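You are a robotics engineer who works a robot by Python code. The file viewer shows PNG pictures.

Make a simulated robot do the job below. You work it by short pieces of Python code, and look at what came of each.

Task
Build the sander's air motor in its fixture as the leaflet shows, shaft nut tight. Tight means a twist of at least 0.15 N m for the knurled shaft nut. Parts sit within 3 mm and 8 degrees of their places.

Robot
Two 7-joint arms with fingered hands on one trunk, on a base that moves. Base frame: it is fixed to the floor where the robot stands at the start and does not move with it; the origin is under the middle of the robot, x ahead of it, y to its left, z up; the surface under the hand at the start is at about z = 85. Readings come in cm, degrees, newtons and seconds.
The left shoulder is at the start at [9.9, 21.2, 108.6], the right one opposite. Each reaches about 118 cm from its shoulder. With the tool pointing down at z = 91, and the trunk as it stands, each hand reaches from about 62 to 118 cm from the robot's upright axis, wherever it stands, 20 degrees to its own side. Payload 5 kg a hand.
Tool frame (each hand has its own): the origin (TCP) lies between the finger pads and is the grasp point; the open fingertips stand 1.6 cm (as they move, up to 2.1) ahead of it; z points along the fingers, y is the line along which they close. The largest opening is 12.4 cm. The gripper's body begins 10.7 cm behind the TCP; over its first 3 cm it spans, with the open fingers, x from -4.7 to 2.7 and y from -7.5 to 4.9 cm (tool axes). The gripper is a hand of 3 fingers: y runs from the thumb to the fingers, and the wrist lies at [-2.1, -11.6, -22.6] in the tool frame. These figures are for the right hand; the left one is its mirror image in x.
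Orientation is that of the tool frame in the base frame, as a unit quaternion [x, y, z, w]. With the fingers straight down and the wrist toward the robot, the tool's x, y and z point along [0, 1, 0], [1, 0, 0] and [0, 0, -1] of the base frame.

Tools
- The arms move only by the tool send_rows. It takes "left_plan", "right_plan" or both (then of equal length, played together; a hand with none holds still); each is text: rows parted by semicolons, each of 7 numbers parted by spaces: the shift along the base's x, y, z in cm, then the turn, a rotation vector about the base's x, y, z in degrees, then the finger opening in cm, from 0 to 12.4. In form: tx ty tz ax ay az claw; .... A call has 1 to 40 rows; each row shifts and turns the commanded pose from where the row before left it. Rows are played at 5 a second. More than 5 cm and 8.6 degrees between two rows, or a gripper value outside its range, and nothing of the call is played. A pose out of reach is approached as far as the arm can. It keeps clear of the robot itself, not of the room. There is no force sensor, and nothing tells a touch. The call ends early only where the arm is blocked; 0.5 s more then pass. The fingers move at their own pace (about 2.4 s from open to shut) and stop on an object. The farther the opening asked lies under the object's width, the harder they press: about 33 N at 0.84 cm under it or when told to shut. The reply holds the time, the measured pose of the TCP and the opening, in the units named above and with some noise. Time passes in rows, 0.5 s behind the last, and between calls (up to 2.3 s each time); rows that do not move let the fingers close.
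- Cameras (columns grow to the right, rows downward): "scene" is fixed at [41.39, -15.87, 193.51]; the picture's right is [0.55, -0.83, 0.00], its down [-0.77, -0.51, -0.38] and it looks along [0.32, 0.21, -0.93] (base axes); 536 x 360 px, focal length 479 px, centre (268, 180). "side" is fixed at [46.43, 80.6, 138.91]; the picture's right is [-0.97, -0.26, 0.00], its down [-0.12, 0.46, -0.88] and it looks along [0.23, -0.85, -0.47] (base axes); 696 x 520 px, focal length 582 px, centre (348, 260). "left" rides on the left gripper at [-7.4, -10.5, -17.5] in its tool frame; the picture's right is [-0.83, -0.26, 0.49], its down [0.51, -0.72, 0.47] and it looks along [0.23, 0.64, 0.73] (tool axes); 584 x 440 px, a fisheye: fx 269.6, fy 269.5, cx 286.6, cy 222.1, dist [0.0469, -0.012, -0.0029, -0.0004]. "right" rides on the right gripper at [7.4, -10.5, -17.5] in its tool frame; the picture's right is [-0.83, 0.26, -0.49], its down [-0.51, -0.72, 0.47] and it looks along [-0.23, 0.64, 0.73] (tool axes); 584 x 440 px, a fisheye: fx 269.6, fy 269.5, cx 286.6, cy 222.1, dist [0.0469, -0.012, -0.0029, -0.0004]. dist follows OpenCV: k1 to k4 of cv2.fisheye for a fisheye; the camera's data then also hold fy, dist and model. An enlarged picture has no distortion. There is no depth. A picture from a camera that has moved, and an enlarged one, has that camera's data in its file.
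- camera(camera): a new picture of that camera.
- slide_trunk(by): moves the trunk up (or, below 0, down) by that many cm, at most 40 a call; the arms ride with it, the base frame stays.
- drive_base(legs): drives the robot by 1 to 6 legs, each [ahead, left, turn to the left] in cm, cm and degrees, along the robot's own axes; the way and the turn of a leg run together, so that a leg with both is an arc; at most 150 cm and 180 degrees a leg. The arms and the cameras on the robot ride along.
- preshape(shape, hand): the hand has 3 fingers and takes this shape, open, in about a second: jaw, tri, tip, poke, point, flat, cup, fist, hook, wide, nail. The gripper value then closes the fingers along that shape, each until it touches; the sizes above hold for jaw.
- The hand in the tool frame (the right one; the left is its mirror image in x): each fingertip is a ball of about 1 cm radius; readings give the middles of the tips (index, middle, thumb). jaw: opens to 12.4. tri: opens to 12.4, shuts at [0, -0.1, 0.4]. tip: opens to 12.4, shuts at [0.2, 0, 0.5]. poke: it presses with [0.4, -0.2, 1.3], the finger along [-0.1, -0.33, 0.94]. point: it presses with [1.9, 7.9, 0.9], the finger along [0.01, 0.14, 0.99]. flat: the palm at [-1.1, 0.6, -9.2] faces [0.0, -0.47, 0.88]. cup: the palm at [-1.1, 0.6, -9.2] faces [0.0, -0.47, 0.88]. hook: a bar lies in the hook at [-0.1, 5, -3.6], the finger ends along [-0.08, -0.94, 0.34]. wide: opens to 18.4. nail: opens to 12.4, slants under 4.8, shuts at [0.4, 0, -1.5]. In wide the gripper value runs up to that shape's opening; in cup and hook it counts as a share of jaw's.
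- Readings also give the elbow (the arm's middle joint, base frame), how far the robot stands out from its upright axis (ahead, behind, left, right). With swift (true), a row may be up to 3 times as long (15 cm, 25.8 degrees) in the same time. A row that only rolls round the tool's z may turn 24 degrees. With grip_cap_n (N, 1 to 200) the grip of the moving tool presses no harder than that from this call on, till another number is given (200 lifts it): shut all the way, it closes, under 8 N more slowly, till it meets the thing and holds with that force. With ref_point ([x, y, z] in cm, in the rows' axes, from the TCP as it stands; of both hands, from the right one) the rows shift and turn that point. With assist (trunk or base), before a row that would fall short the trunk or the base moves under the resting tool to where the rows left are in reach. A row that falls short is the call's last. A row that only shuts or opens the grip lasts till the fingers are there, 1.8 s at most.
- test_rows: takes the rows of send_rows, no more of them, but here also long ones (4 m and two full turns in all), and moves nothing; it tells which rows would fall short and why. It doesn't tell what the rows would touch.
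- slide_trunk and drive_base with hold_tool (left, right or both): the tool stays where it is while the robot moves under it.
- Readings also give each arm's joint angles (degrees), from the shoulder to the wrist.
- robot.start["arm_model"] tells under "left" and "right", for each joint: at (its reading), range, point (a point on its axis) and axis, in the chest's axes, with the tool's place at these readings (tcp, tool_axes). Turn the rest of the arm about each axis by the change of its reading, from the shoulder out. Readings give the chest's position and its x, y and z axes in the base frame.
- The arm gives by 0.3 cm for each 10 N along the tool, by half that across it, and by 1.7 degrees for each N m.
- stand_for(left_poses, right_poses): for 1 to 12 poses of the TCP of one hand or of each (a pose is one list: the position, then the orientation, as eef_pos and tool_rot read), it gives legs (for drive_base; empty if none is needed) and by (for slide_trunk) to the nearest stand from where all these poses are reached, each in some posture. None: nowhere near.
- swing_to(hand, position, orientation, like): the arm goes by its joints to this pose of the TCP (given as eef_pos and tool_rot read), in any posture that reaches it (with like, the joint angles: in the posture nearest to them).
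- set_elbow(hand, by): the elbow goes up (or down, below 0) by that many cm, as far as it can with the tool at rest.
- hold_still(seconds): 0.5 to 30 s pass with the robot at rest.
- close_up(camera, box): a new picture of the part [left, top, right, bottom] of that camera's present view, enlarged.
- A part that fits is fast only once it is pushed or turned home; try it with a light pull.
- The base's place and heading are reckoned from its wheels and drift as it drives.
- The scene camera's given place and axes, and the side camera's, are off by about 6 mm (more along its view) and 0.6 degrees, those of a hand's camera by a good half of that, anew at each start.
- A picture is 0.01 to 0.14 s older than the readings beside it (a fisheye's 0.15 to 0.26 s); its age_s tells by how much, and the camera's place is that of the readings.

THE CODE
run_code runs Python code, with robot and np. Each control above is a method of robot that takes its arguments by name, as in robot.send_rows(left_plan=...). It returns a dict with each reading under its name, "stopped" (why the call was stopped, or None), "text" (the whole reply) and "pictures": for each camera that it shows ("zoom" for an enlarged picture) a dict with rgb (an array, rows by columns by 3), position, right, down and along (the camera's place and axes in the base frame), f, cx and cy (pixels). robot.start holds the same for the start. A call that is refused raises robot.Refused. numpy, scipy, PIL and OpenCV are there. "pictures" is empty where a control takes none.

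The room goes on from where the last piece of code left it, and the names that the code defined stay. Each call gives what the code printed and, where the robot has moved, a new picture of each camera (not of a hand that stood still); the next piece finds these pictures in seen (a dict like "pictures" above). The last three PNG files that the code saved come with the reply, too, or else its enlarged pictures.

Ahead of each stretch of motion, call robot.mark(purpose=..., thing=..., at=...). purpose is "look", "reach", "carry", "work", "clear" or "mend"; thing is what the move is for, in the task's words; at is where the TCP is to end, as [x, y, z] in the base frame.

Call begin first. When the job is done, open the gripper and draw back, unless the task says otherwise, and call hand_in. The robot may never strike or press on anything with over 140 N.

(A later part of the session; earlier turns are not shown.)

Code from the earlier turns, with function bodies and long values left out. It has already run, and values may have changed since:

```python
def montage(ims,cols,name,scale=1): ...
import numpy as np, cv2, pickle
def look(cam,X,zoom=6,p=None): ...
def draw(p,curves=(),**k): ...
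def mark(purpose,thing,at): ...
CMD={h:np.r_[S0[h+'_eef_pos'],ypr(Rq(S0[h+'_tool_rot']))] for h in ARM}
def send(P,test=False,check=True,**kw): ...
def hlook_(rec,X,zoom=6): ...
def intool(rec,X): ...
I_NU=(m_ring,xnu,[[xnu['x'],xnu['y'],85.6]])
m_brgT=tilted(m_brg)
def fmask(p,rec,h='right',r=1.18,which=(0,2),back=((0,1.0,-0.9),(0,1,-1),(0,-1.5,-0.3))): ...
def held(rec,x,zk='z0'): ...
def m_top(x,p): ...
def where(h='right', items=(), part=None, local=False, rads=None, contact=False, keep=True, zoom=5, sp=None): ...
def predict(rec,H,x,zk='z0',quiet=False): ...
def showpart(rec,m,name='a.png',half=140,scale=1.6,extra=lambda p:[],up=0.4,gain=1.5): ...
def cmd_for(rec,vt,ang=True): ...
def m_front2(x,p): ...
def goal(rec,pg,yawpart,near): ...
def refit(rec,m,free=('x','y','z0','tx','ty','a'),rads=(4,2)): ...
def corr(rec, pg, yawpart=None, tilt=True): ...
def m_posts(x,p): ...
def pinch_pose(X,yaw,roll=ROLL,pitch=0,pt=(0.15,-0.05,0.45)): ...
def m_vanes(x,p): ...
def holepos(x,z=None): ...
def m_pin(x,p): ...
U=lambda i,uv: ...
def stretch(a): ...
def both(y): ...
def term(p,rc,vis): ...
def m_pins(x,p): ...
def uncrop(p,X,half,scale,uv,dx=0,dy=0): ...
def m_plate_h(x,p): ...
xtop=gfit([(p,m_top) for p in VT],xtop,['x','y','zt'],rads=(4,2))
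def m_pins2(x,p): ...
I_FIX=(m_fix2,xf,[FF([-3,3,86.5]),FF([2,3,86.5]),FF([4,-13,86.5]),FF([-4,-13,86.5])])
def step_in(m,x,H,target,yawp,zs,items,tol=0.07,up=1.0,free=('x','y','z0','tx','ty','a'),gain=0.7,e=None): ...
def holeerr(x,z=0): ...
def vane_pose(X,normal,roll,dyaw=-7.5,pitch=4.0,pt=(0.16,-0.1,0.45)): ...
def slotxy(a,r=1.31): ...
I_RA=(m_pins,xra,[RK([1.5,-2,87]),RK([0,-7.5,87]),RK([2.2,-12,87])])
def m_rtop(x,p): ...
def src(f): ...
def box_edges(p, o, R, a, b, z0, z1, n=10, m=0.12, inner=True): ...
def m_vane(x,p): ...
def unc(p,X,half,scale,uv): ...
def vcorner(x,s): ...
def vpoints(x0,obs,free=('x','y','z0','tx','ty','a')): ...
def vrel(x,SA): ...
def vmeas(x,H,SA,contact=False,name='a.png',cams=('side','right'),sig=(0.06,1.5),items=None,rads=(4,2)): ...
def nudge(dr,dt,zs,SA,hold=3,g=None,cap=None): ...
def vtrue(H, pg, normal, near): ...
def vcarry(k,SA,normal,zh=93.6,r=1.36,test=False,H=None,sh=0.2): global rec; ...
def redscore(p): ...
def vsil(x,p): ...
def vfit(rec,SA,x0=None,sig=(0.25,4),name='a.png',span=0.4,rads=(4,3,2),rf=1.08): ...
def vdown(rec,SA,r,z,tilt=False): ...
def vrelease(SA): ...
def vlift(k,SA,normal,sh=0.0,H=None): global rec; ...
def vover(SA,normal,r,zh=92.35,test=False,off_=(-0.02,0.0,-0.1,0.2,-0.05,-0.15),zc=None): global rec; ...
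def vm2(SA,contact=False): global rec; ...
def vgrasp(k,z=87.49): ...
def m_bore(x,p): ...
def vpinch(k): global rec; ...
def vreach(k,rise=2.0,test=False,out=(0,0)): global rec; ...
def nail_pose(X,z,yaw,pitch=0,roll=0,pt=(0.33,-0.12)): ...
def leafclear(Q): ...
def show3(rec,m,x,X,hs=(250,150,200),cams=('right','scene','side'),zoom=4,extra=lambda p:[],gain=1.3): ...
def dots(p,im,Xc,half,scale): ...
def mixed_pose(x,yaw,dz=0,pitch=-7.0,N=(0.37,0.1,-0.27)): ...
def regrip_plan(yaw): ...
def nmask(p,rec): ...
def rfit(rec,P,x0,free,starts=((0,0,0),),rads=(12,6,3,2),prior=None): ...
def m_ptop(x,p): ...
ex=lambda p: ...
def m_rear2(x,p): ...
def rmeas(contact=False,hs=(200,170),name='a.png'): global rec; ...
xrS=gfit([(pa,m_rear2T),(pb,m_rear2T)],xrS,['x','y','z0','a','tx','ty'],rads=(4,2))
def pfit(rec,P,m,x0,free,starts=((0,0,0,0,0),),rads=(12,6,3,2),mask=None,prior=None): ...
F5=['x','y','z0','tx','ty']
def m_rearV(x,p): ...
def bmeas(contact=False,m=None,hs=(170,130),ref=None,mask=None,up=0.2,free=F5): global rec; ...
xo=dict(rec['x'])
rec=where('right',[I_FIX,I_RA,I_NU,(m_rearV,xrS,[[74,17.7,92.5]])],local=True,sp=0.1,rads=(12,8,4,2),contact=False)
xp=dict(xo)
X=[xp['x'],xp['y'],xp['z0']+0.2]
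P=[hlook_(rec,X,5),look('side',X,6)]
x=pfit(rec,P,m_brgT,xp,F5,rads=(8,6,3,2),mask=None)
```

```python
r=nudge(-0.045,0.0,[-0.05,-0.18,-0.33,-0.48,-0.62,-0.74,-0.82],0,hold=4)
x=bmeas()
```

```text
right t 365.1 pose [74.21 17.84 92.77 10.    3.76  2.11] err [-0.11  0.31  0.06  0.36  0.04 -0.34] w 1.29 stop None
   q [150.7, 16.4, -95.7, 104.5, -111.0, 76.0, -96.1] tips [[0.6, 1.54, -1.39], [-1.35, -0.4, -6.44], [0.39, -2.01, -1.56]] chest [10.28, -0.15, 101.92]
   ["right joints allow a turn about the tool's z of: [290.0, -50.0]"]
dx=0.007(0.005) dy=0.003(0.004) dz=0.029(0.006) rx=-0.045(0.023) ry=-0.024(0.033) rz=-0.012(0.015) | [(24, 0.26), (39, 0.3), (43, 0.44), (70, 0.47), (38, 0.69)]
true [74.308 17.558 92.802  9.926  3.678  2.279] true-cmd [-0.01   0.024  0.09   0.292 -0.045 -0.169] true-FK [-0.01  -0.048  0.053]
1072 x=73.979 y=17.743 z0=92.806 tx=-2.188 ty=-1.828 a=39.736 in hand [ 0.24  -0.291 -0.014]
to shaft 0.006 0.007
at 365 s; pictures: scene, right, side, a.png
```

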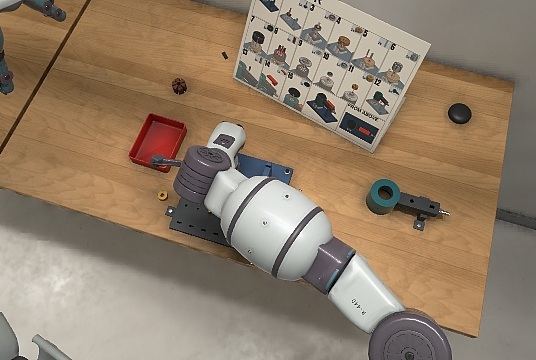

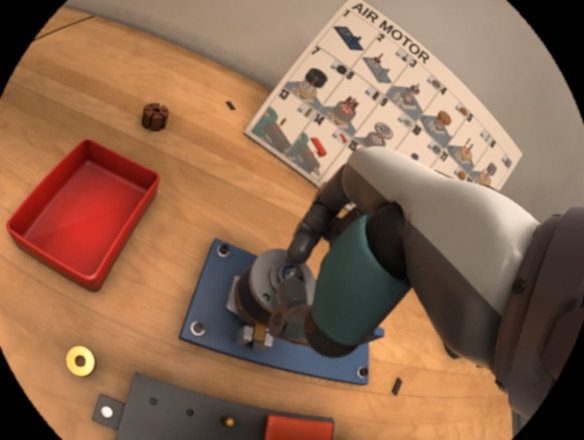

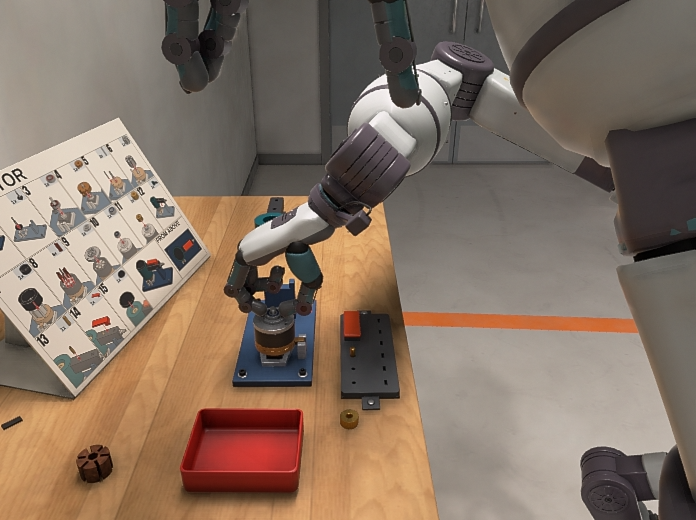

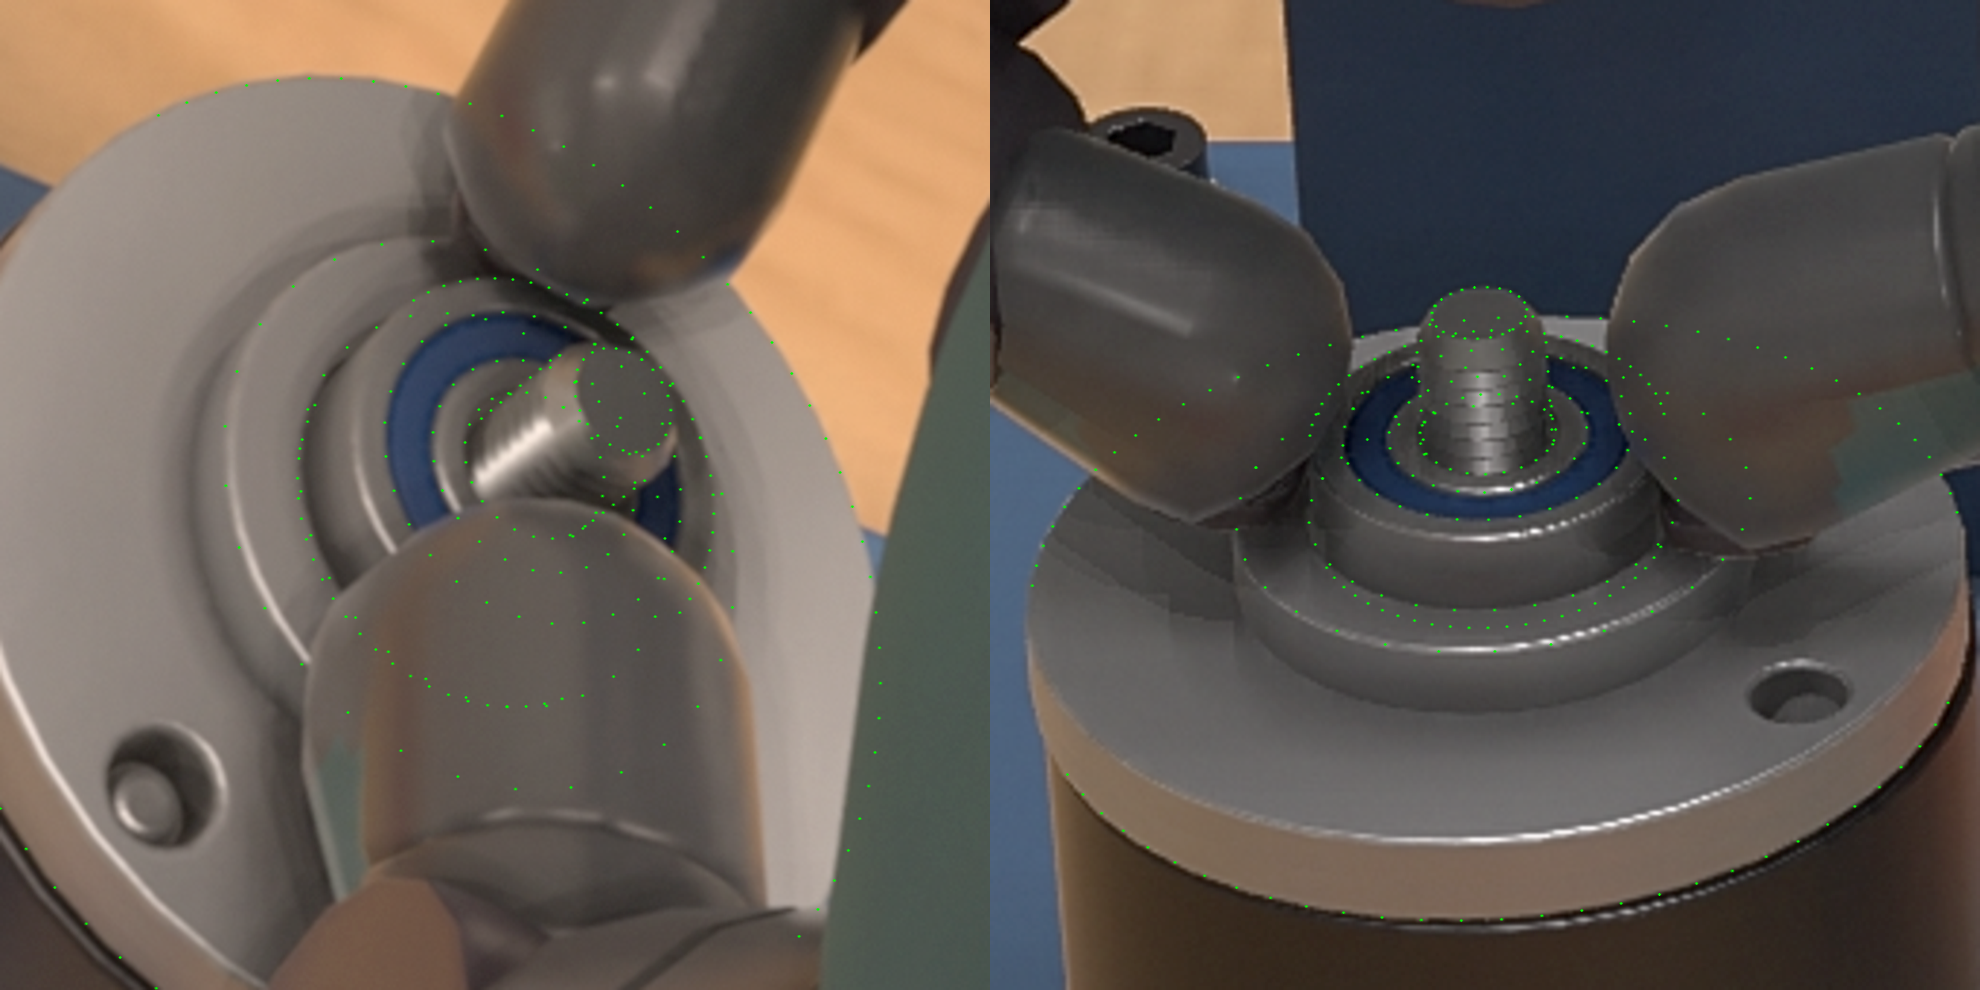

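```python
mark('clear','blue bearing',[74.3,17.5,93.0])
r=nudge(0,0,[0,0,0.1,0.25],0,hold=3,g=2.6)
rec=where('right',[I_FIX,I_RA,I_NU,(m_rearV,xrS,[[74,17.7,92.5]])],local=True,sp=0.1,rads=(12,8,4,2),contact=False)
xp=dict(x); xp.update(x=73.96,y=17.75,z0=92.42,tx=0,ty=0)
X=[xp['x'],xp['y'],xp['z0']+0.6]; P=[hlook_(rec,X,5),look('side',X,6)]
montage([draw(p,m_brgT(xp,p)+m_top(xtop,p)+m_rearV(xrS,p),X=X,half=hf,scale=495/hf,gain=1.3) for p,hf in zip(P,(170,130))],2,'a.png')
```

```text
right t 367.5 pose [74.25 17.59 92.89 10.    3.76  2.11] err [-0.07  0.06 -0.07  0.36  0.04 -0.34] w 2.6 stop None
   q [150.9, 16.5, -95.6, 104.6, -110.9, 76.1, -96.1] tips [[0.52, 2.16, -1.37], [-1.28, -0.46, -5.68], [0.3, -2.43, -1.57]] chest [10.28, -0.15, 101.92]
   ["right joints allow a turn about the tool's z of: [290.0, -50.0]"]
dx=-0.063(0.005) dy=-0.016(0.004) dz=-0.067(0.006) rx=-0.009(0.023) ry=-0.019(0.032) rz=-0.012(0.015) | [(25, 0.25), (41, 0.22), (41, 0.18), (71, 0.5), (40, 0.57)]
true [74.227 17.512 92.995  9.92   3.654  2.227] true-cmd [-0.091 -0.022  0.033  0.286 -0.069 -0.22 ] true-FK [-0.047 -0.02  -0.03 ]
at 368 s; pictures: scene, right, side, a.png
```

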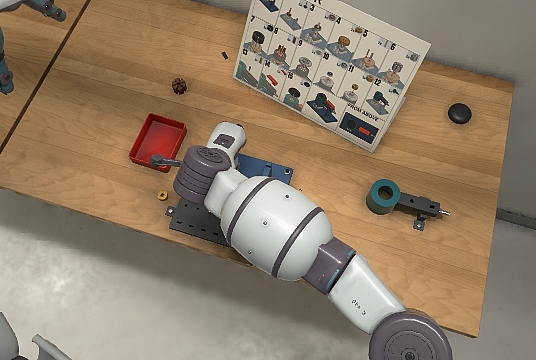

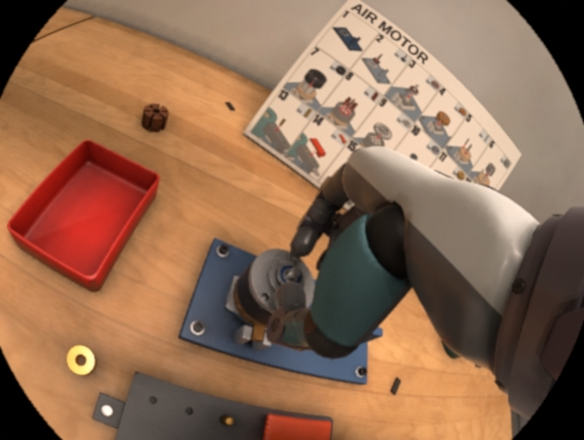

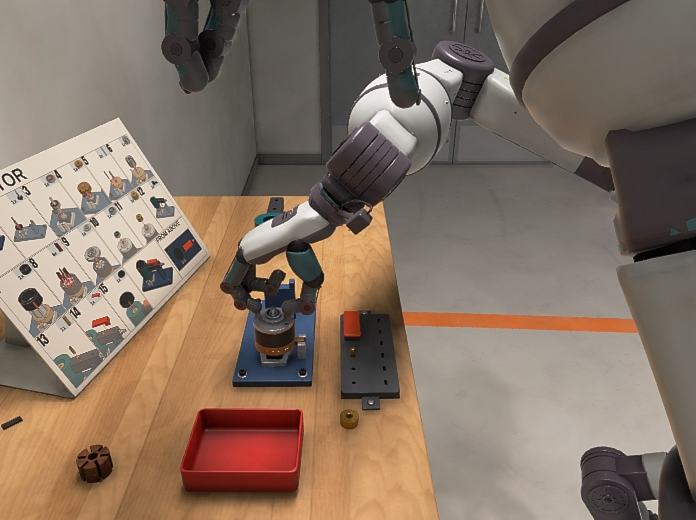

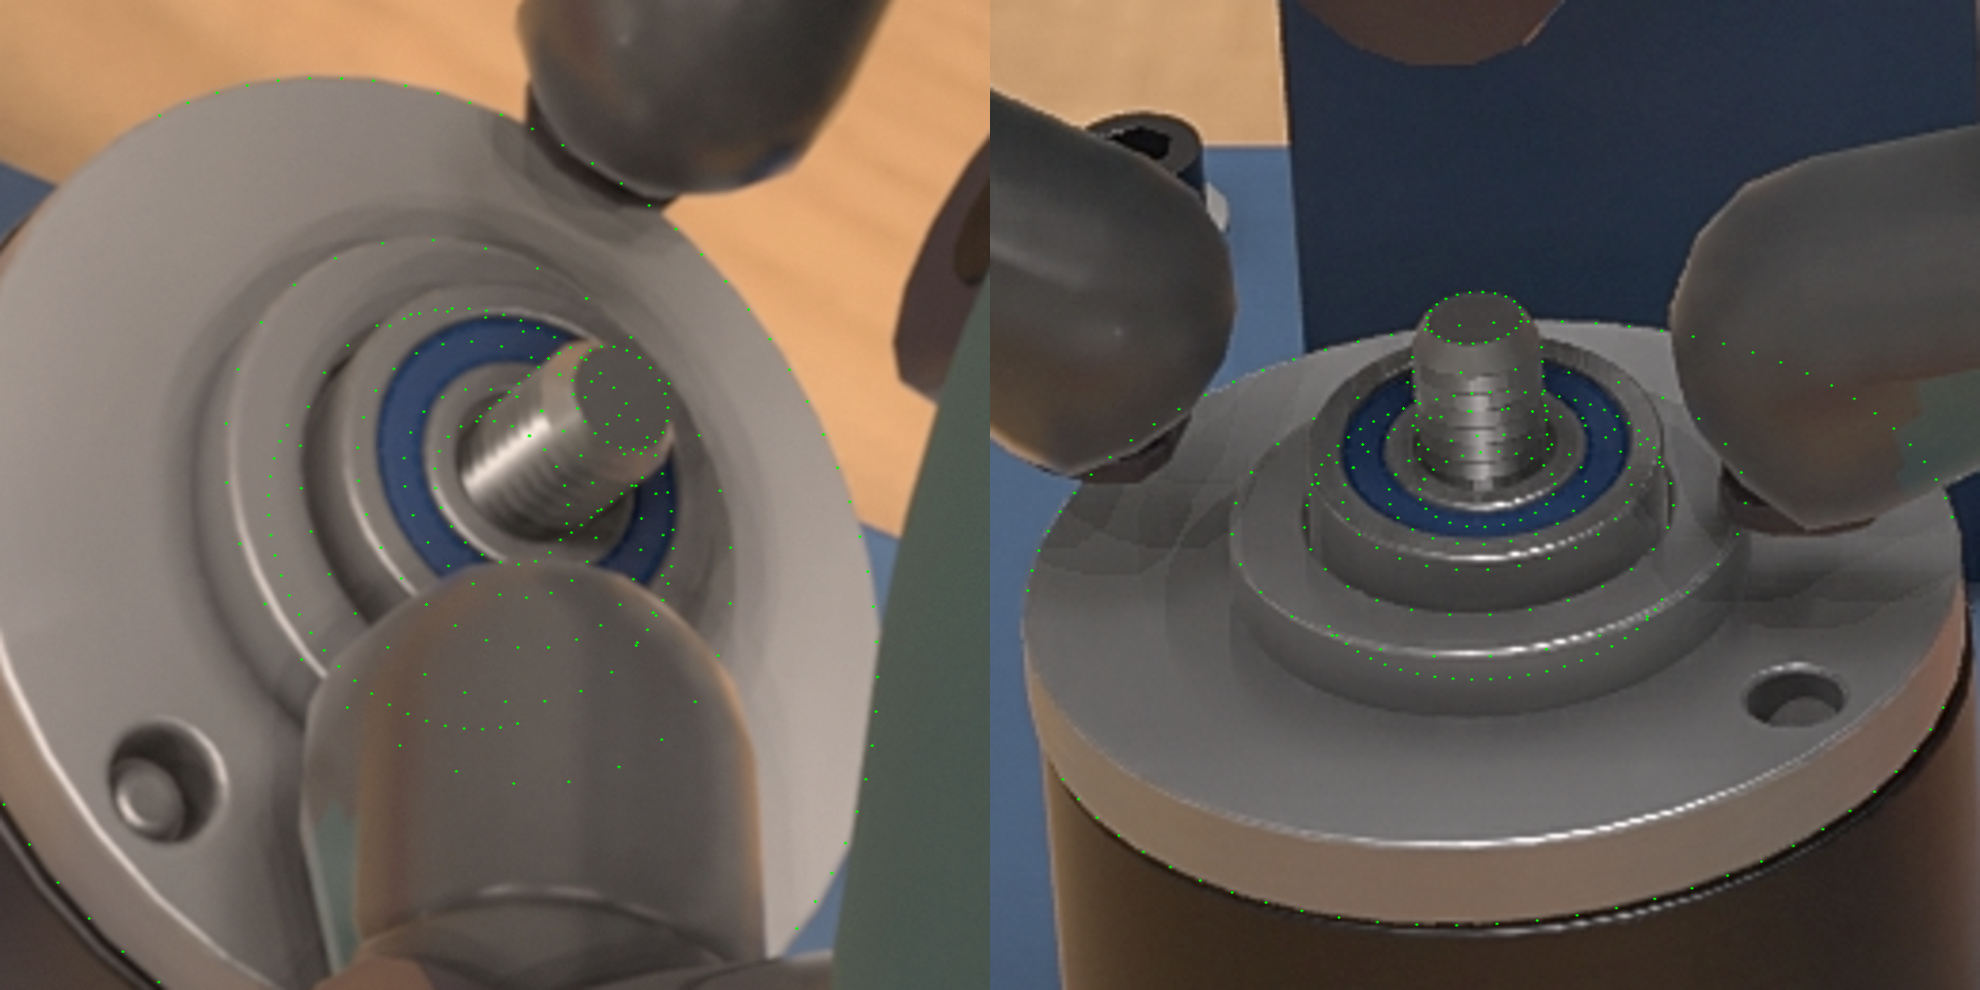

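```python
xp=dict(x); xp.update(x=73.95,y=17.72,z0=92.76,tx=-6,ty=0)
P=[hlook_(rec,X,5),look('side',X,6)]
xb=pfit(rec,P,m_brgT,xp,F5,rads=(8,6,3,2),mask=None)
montage([draw(p,m_brgT(xb,p)+m_top(xtop,p)+m_rearV(xrS,p),X=X,half=hf,scale=495/hf,gain=1.3) for p,hf in zip(P,(120,90))],2,'a.png')
```

```text
1412 x=73.989 y=17.701 z0=92.764 tx=-5.985 ty=-3.757 a=39.736 in hand [ 0.218 -0.216  0.226]
at 368 s; pictures: a.png
```

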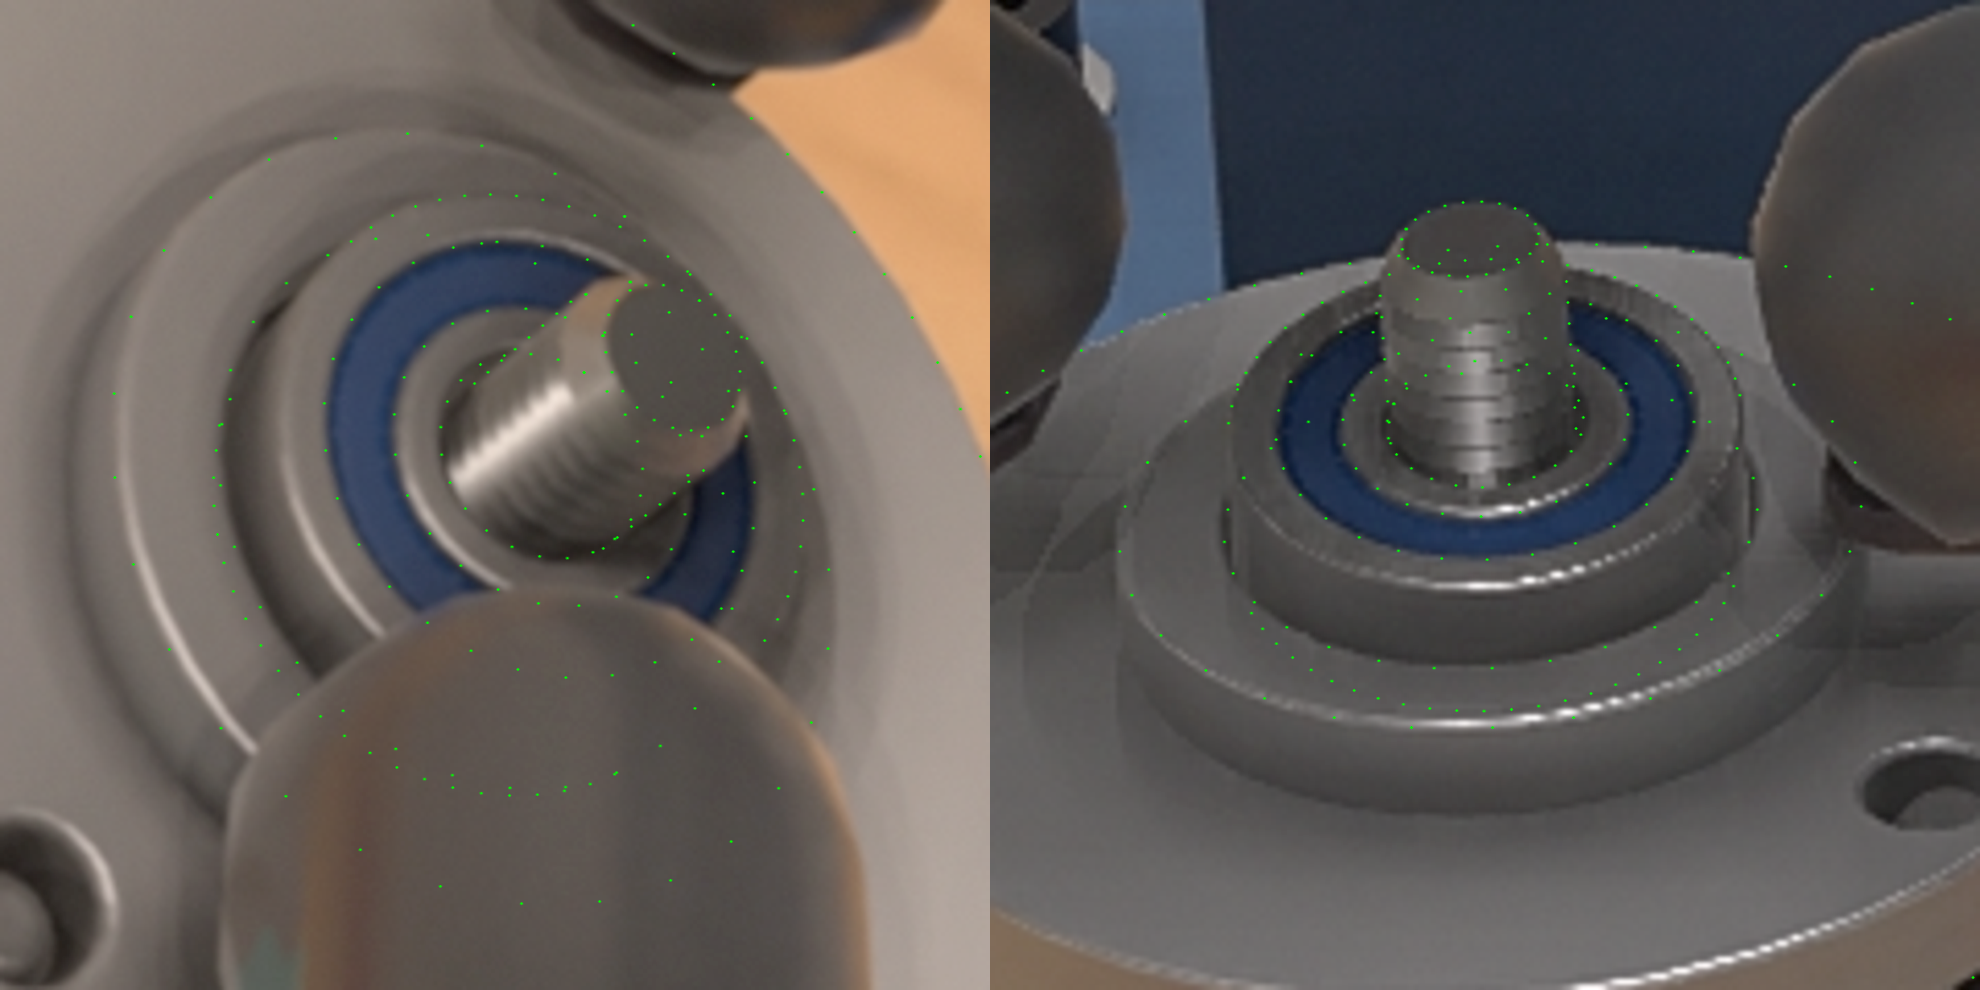

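```python
c0=CMD['right'].copy(); d=rec['v']-c0
SH=[73.97,17.74]
ys=[10,10,5,-3,-11,-19,-27,-34,-39,-41,-41,-41,-41,-41,-41]
zs=[93.3,93.6,93.7]+[93.7]*12
gs=[2.6]*5+[2.2,1.8,1.5,1.3]+[1.15]*6
Q=np.array([nail_pose(SH,z,y,3.2,2.2,pt=(0.27,-0.17))-d for y,z in zip(ys,zs)])
print(Q[[0,-1]],c0)
mark('work','blue bearing',nail_pose(SH,92.8,-41,3.2,2.2))
r=send({'right':(Q,np.array(gs))})
LM=[I_FIX,I_RA,I_NU,(m_rearV,xrS,[[74,17.7,92.5]])]
rec=where('right',LM,local=False,sp=0.13,rads=(12,8,4,2))
X=[73.96,17.74,93.5]; P=[hlook_(rec,X,5),look('side',X,6)]
montage([draw(p,m_brgT(xb,p)+m_top(xtop,p),X=X,half=hf,scale=495/hf,gain=1.3) for p,hf in zip(P,(170,130))],2,'a.png')
print('shaft in tool',intool(rec,[xtop['x'],xtop['y'],94.3]))
```

```text
[[ 74.275  17.526  93.267   9.714   3.269   2.42 ]
 [ 74.012  17.446  93.667 -41.286   3.269   2.42 ]] [74.318 17.534 92.962  9.634  3.723  2.448]
right t 370.6 pose [ 74.12  17.79  93.69 -41.13   3.04   2.27] err [ 0.11  0.34  0.02  0.15 -0.23 -0.15] w 1.31 stop None
   q [152.0, 2.9, -95.6, 91.7, -102.1, 107.8, -55.3] tips [[0.48, 1.59, -1.53], [-1.32, -0.49, -5.7], [0.25, -1.58, -1.65]] chest [10.41, 0.0, 101.64]
   ["right joints allow a turn about the tool's z of: [250.0, -110.0]"]
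dx=0.030(0.007) dy=-0.048(0.007) dz=0.008(0.011) rx=-0.200(0.046) ry=0.060(0.054) rz=0.032(0.030) | [(33, 1.16), (43, 0.19), (20, 0.42), (39, 0.31), (46, 0.25)]
true [ 73.988  17.495  93.674 -41.183   3.161   2.356] true-cmd [-0.025  0.049  0.007  0.103 -0.108 -0.064] true-FK [-0.072 -0.246  0.03 ]
shaft in tool [ 0.198 -0.135 -0.627]
at 371 s; pictures: scene, right, side, a.png
```

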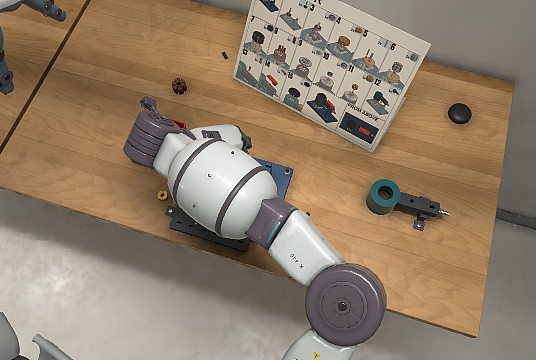

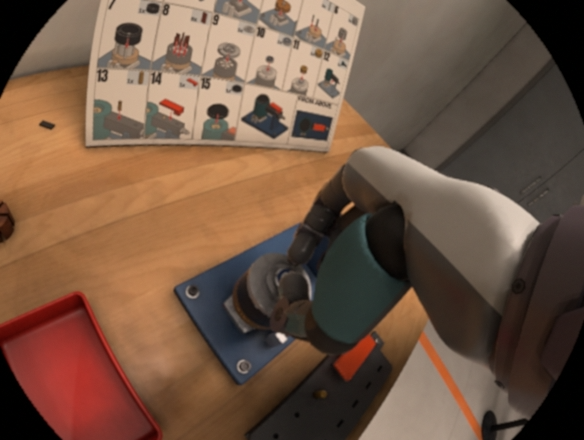

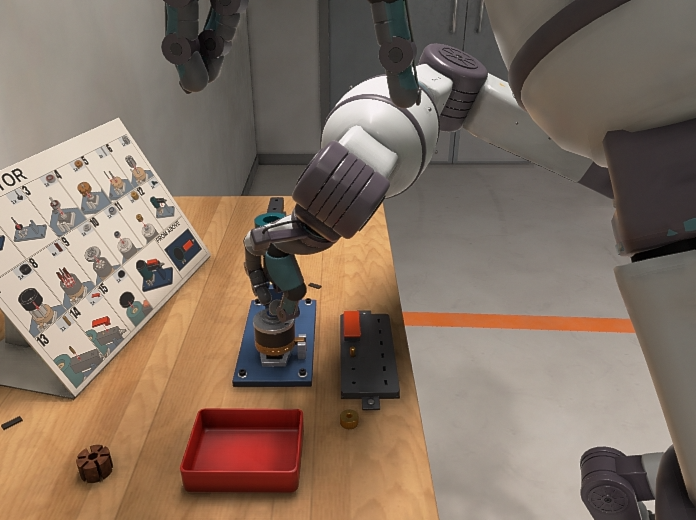

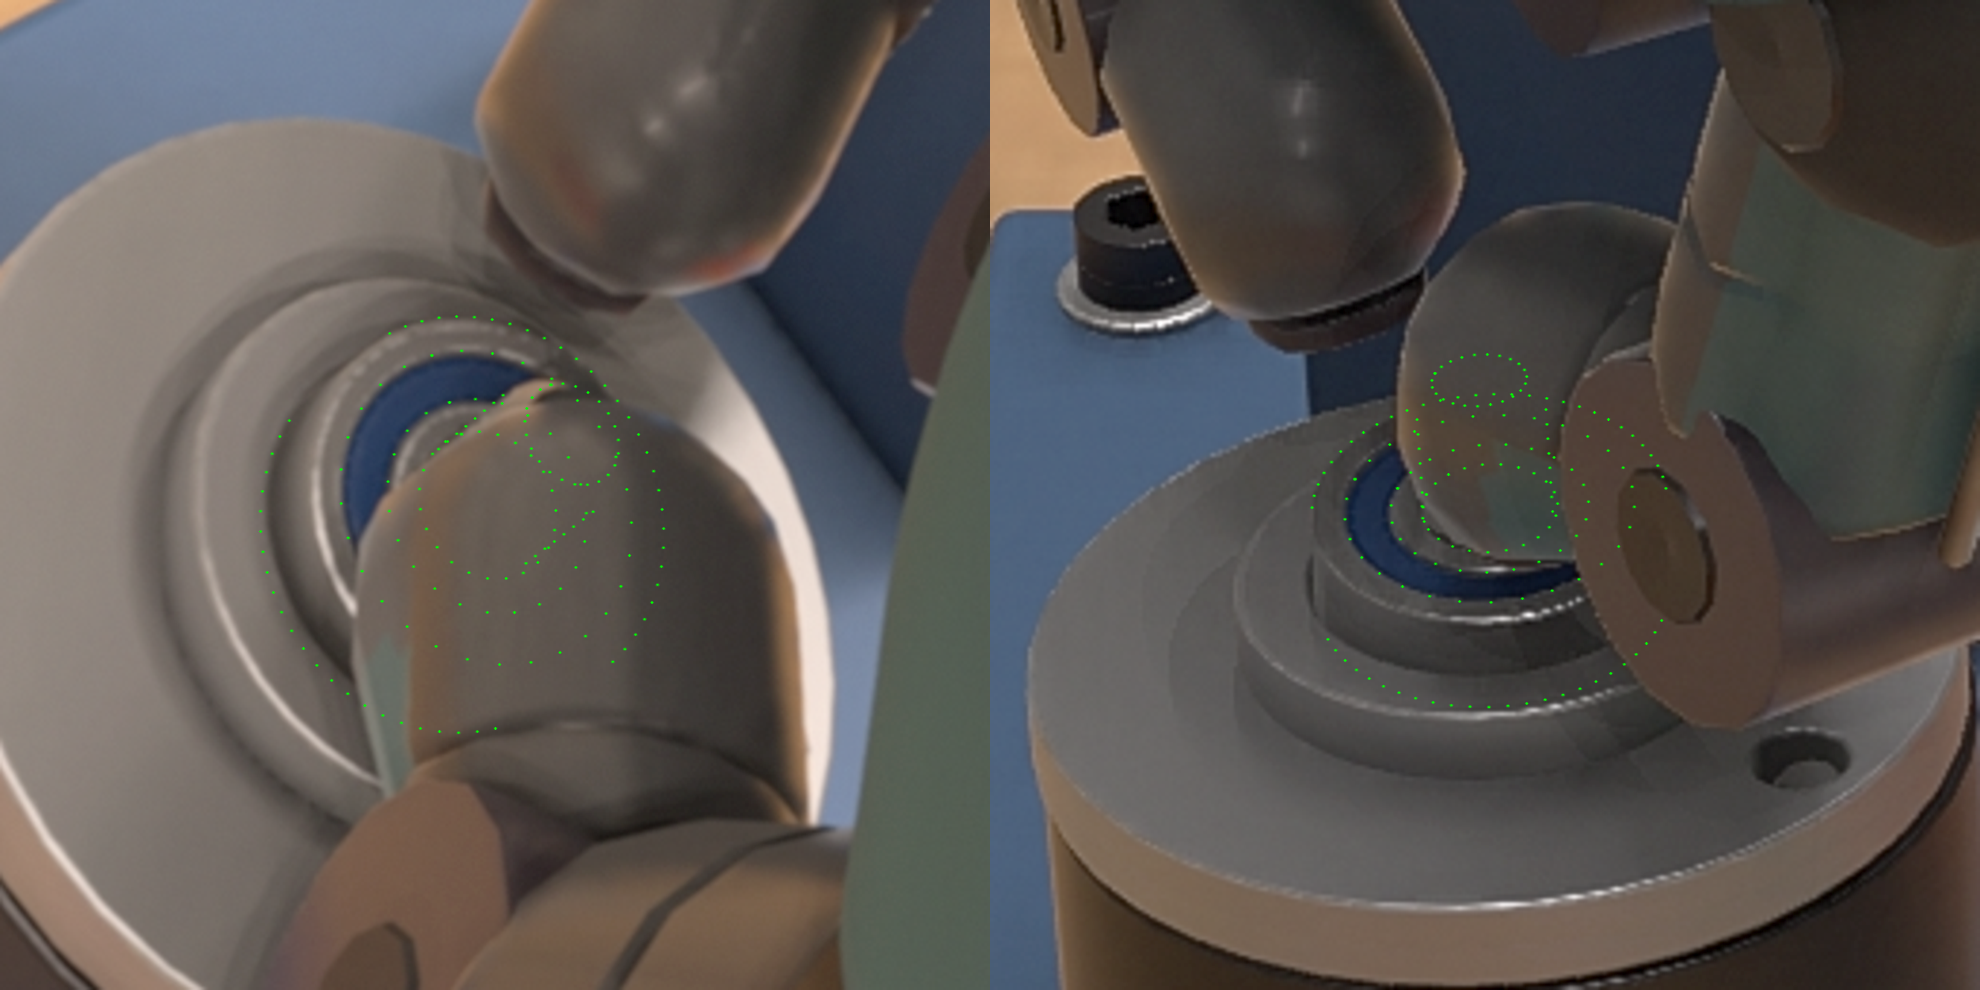

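```python
c0=CMD['right'].copy(); sh=rec['RT']@np.array([-0.1,-0.14,0]); sh[2]=0
zs=[0,-0.08,-0.18,-0.3,-0.42,-0.54,-0.66,-0.77,-0.86]+[-0.86]*4
Q=np.array([c0+np.r_[sh+[0,0,z],0,0,0] for z in zs])
r=send({'right':(Q,np.full(len(Q),0.85))})
rec=where('right',LM,local=False,sp=0.13,rads=(12,8,4,2),contact=True)
X=[73.96,17.74,93.2]; P=[hlook_(rec,X,5),look('side',X,6)]
xq=dict(xb,x=73.96,y=17.75,z0=92.42,tx=0,ty=0)
montage([draw(p,m_brgT(xq,p)+m_top(xtop,p),X=X,half=hf,scale=495/hf,gain=1.5) for p,hf in zip(P,(170,130))],2,'a.png')
print('shaft in tool',intool(rec,[xtop['x'],xtop['y'],94.3]))
```

```text
right t 373.3 pose [ 73.9   17.61  92.82 -41.13   3.04   2.27] err [ 0.06  0.15  0.01  0.15 -0.23 -0.15] w 0.77 stop None
   q [151.5, 3.0, -95.9, 92.3, -102.4, 107.6, -54.6] tips [[0.54, 1.39, -1.43], [-1.32, -0.33, -5.71], [0.34, -1.43, -1.6]] chest [10.41, 0.0, 101.64]
   ["right joints allow a turn about the tool's z of: [250.0, -110.0]"]
dx=-0.054(0.006) dy=0.008(0.007) dz=0.000(0.011) rx=-0.015(0.044) ry=-0.036(0.053) rz=-0.005(0.030) | [(32, 1.16), (45, 0.31), (20, 0.38), (40, 0.2), (42, 0.27)]
true [ 73.792  17.441  92.854 -41.2     3.304   2.313] true-cmd [-0.05  -0.022  0.047  0.087  0.034 -0.107] true-FK [-0.125 -0.238  0.03 ]
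shaft in tool [ 0.399  0.026 -1.432]
at 373 s; pictures: scene, right, side, a.png
```

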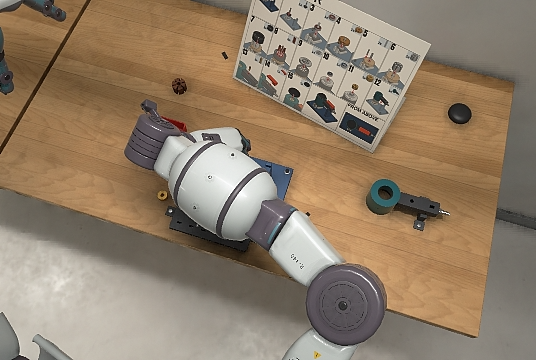

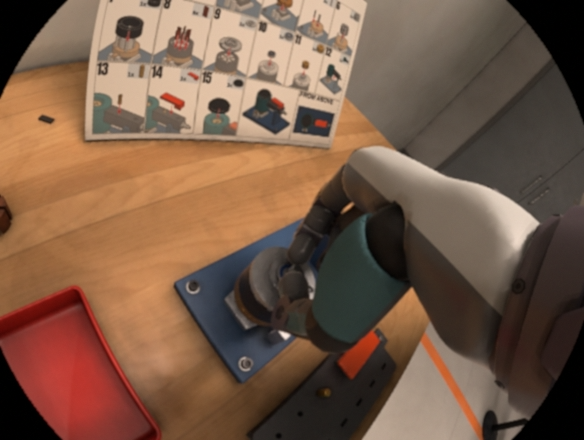

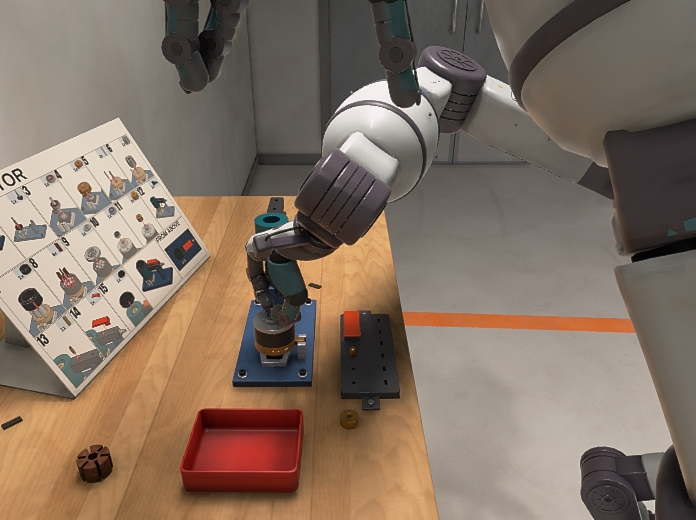

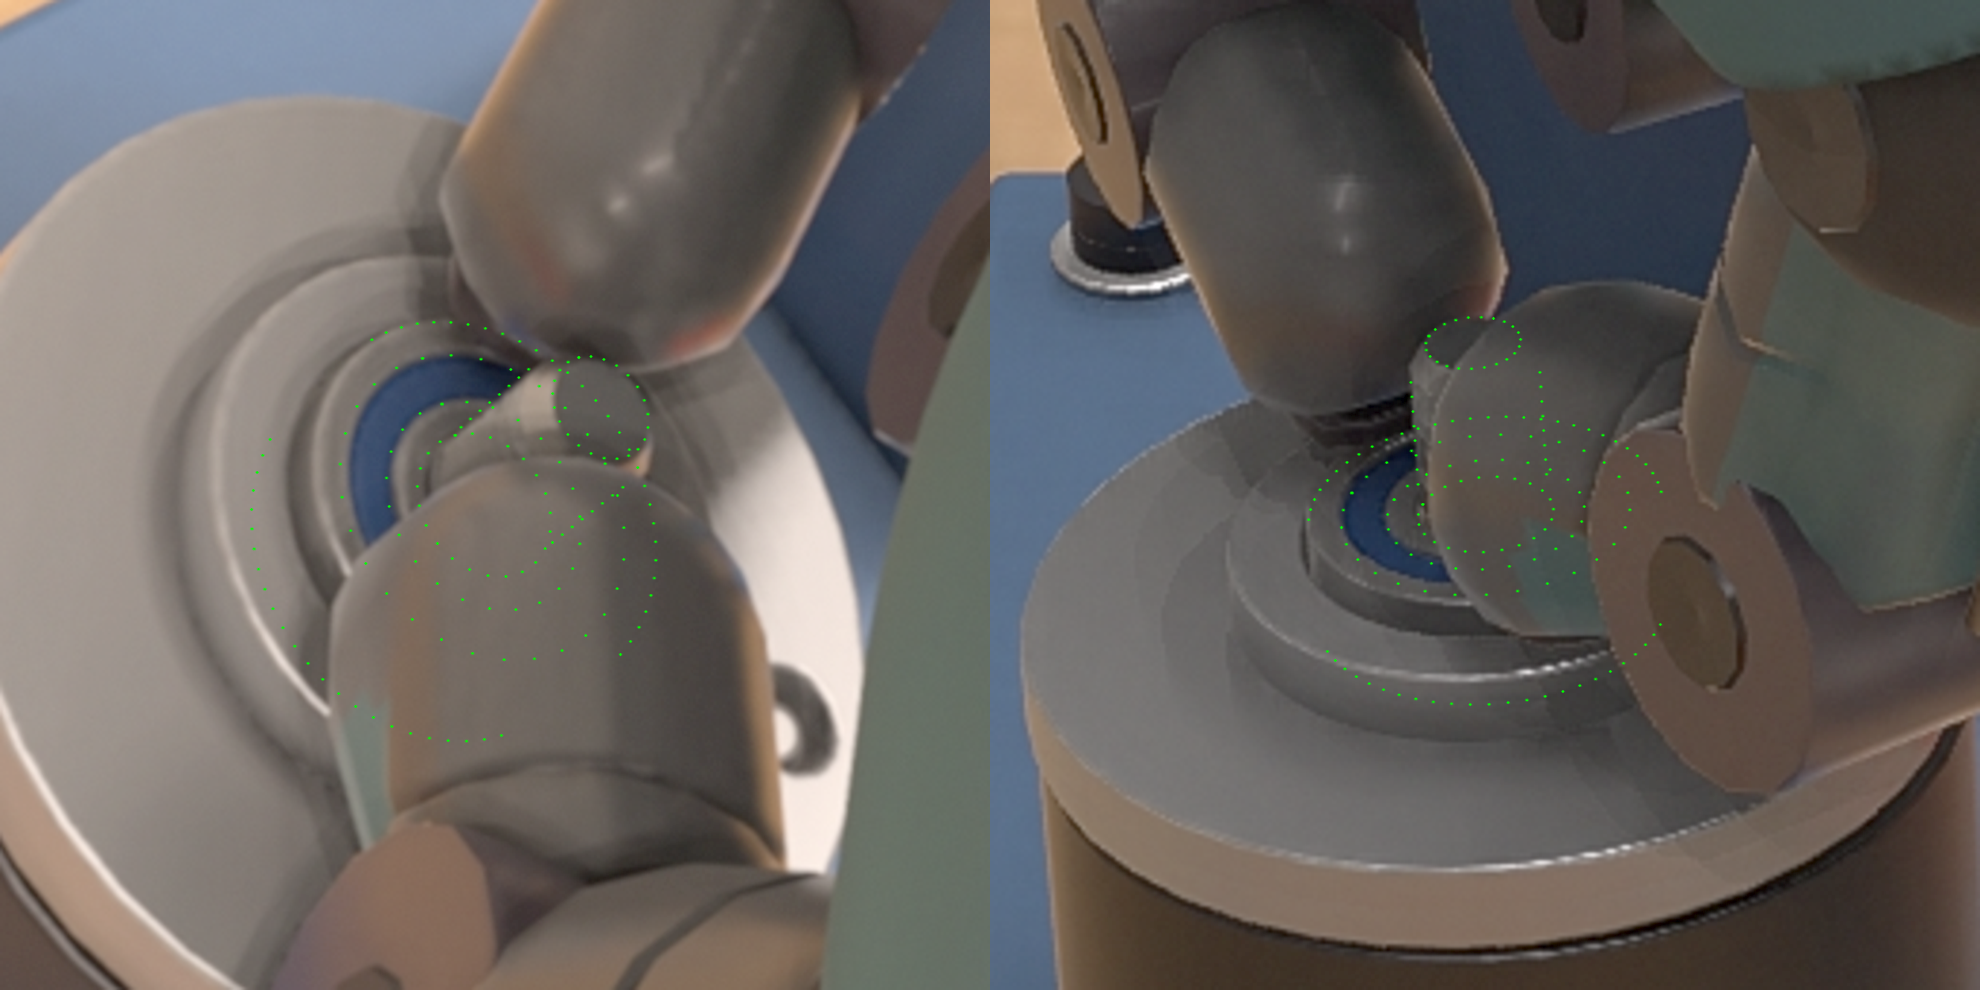

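```python
r=nudge(0,0,[-0.1,-0.2,-0.3],0,hold=4)
rec=where('right',LM,local=False,sp=0.13,rads=(12,8,4,2),contact=True)
X=[73.96,17.74,93.2]; P=[hlook_(rec,X,5),look('side',X,6)]
for p in P: fmask(p,rec,'right',which=(0,2))
xq=pfit(rec,P,m_brgT,dict(xq),['x','y','z0'],rads=(4,3,2))
montage([draw(p,m_brgT(xq,p)+m_top(xtop,p),X=X,half=hf,scale=495/hf,gain=1.5) for p,hf in zip(P,(170,130))],2,'a.png')
```

```text
right t 374.9 pose [ 73.79  17.75  92.66 -41.14   3.09   2.37] err [-0.05  0.29  0.15  0.15 -0.18 -0.05] w 0.98 stop None
   q [151.3, 3.0, -96.0, 92.4, -102.5, 107.6, -54.4] tips [[0.58, 1.43, -1.47], [-1.32, -0.41, -5.55], [0.27, -1.52, -1.68]] chest [10.39, 0.0, 101.65]
   ["right joints allow a turn about the tool's z of: [250.0, -110.0]"]
dx=0.019(0.006) dy=0.034(0.007) dz=0.068(0.011) rx=0.143(0.045) ry=-0.122(0.053) rz=-0.173(0.030) | [(32, 0.91), (47, 0.4), (20, 0.42), (40, 0.2), (39, 0.21)]
true [ 73.777  17.443  92.665 -41.216   3.26    2.362] true-cmd [-0.065 -0.02   0.158  0.07  -0.009 -0.058] true-FK [-0.107 -0.205  0.098]
514 x=73.946 y=17.760 z0=92.491 tx=0.000 ty=0.000 a=39.736 in hand [ 0.342 -0.091  0.184]
at 375 s; pictures: scene, side, a.png
```

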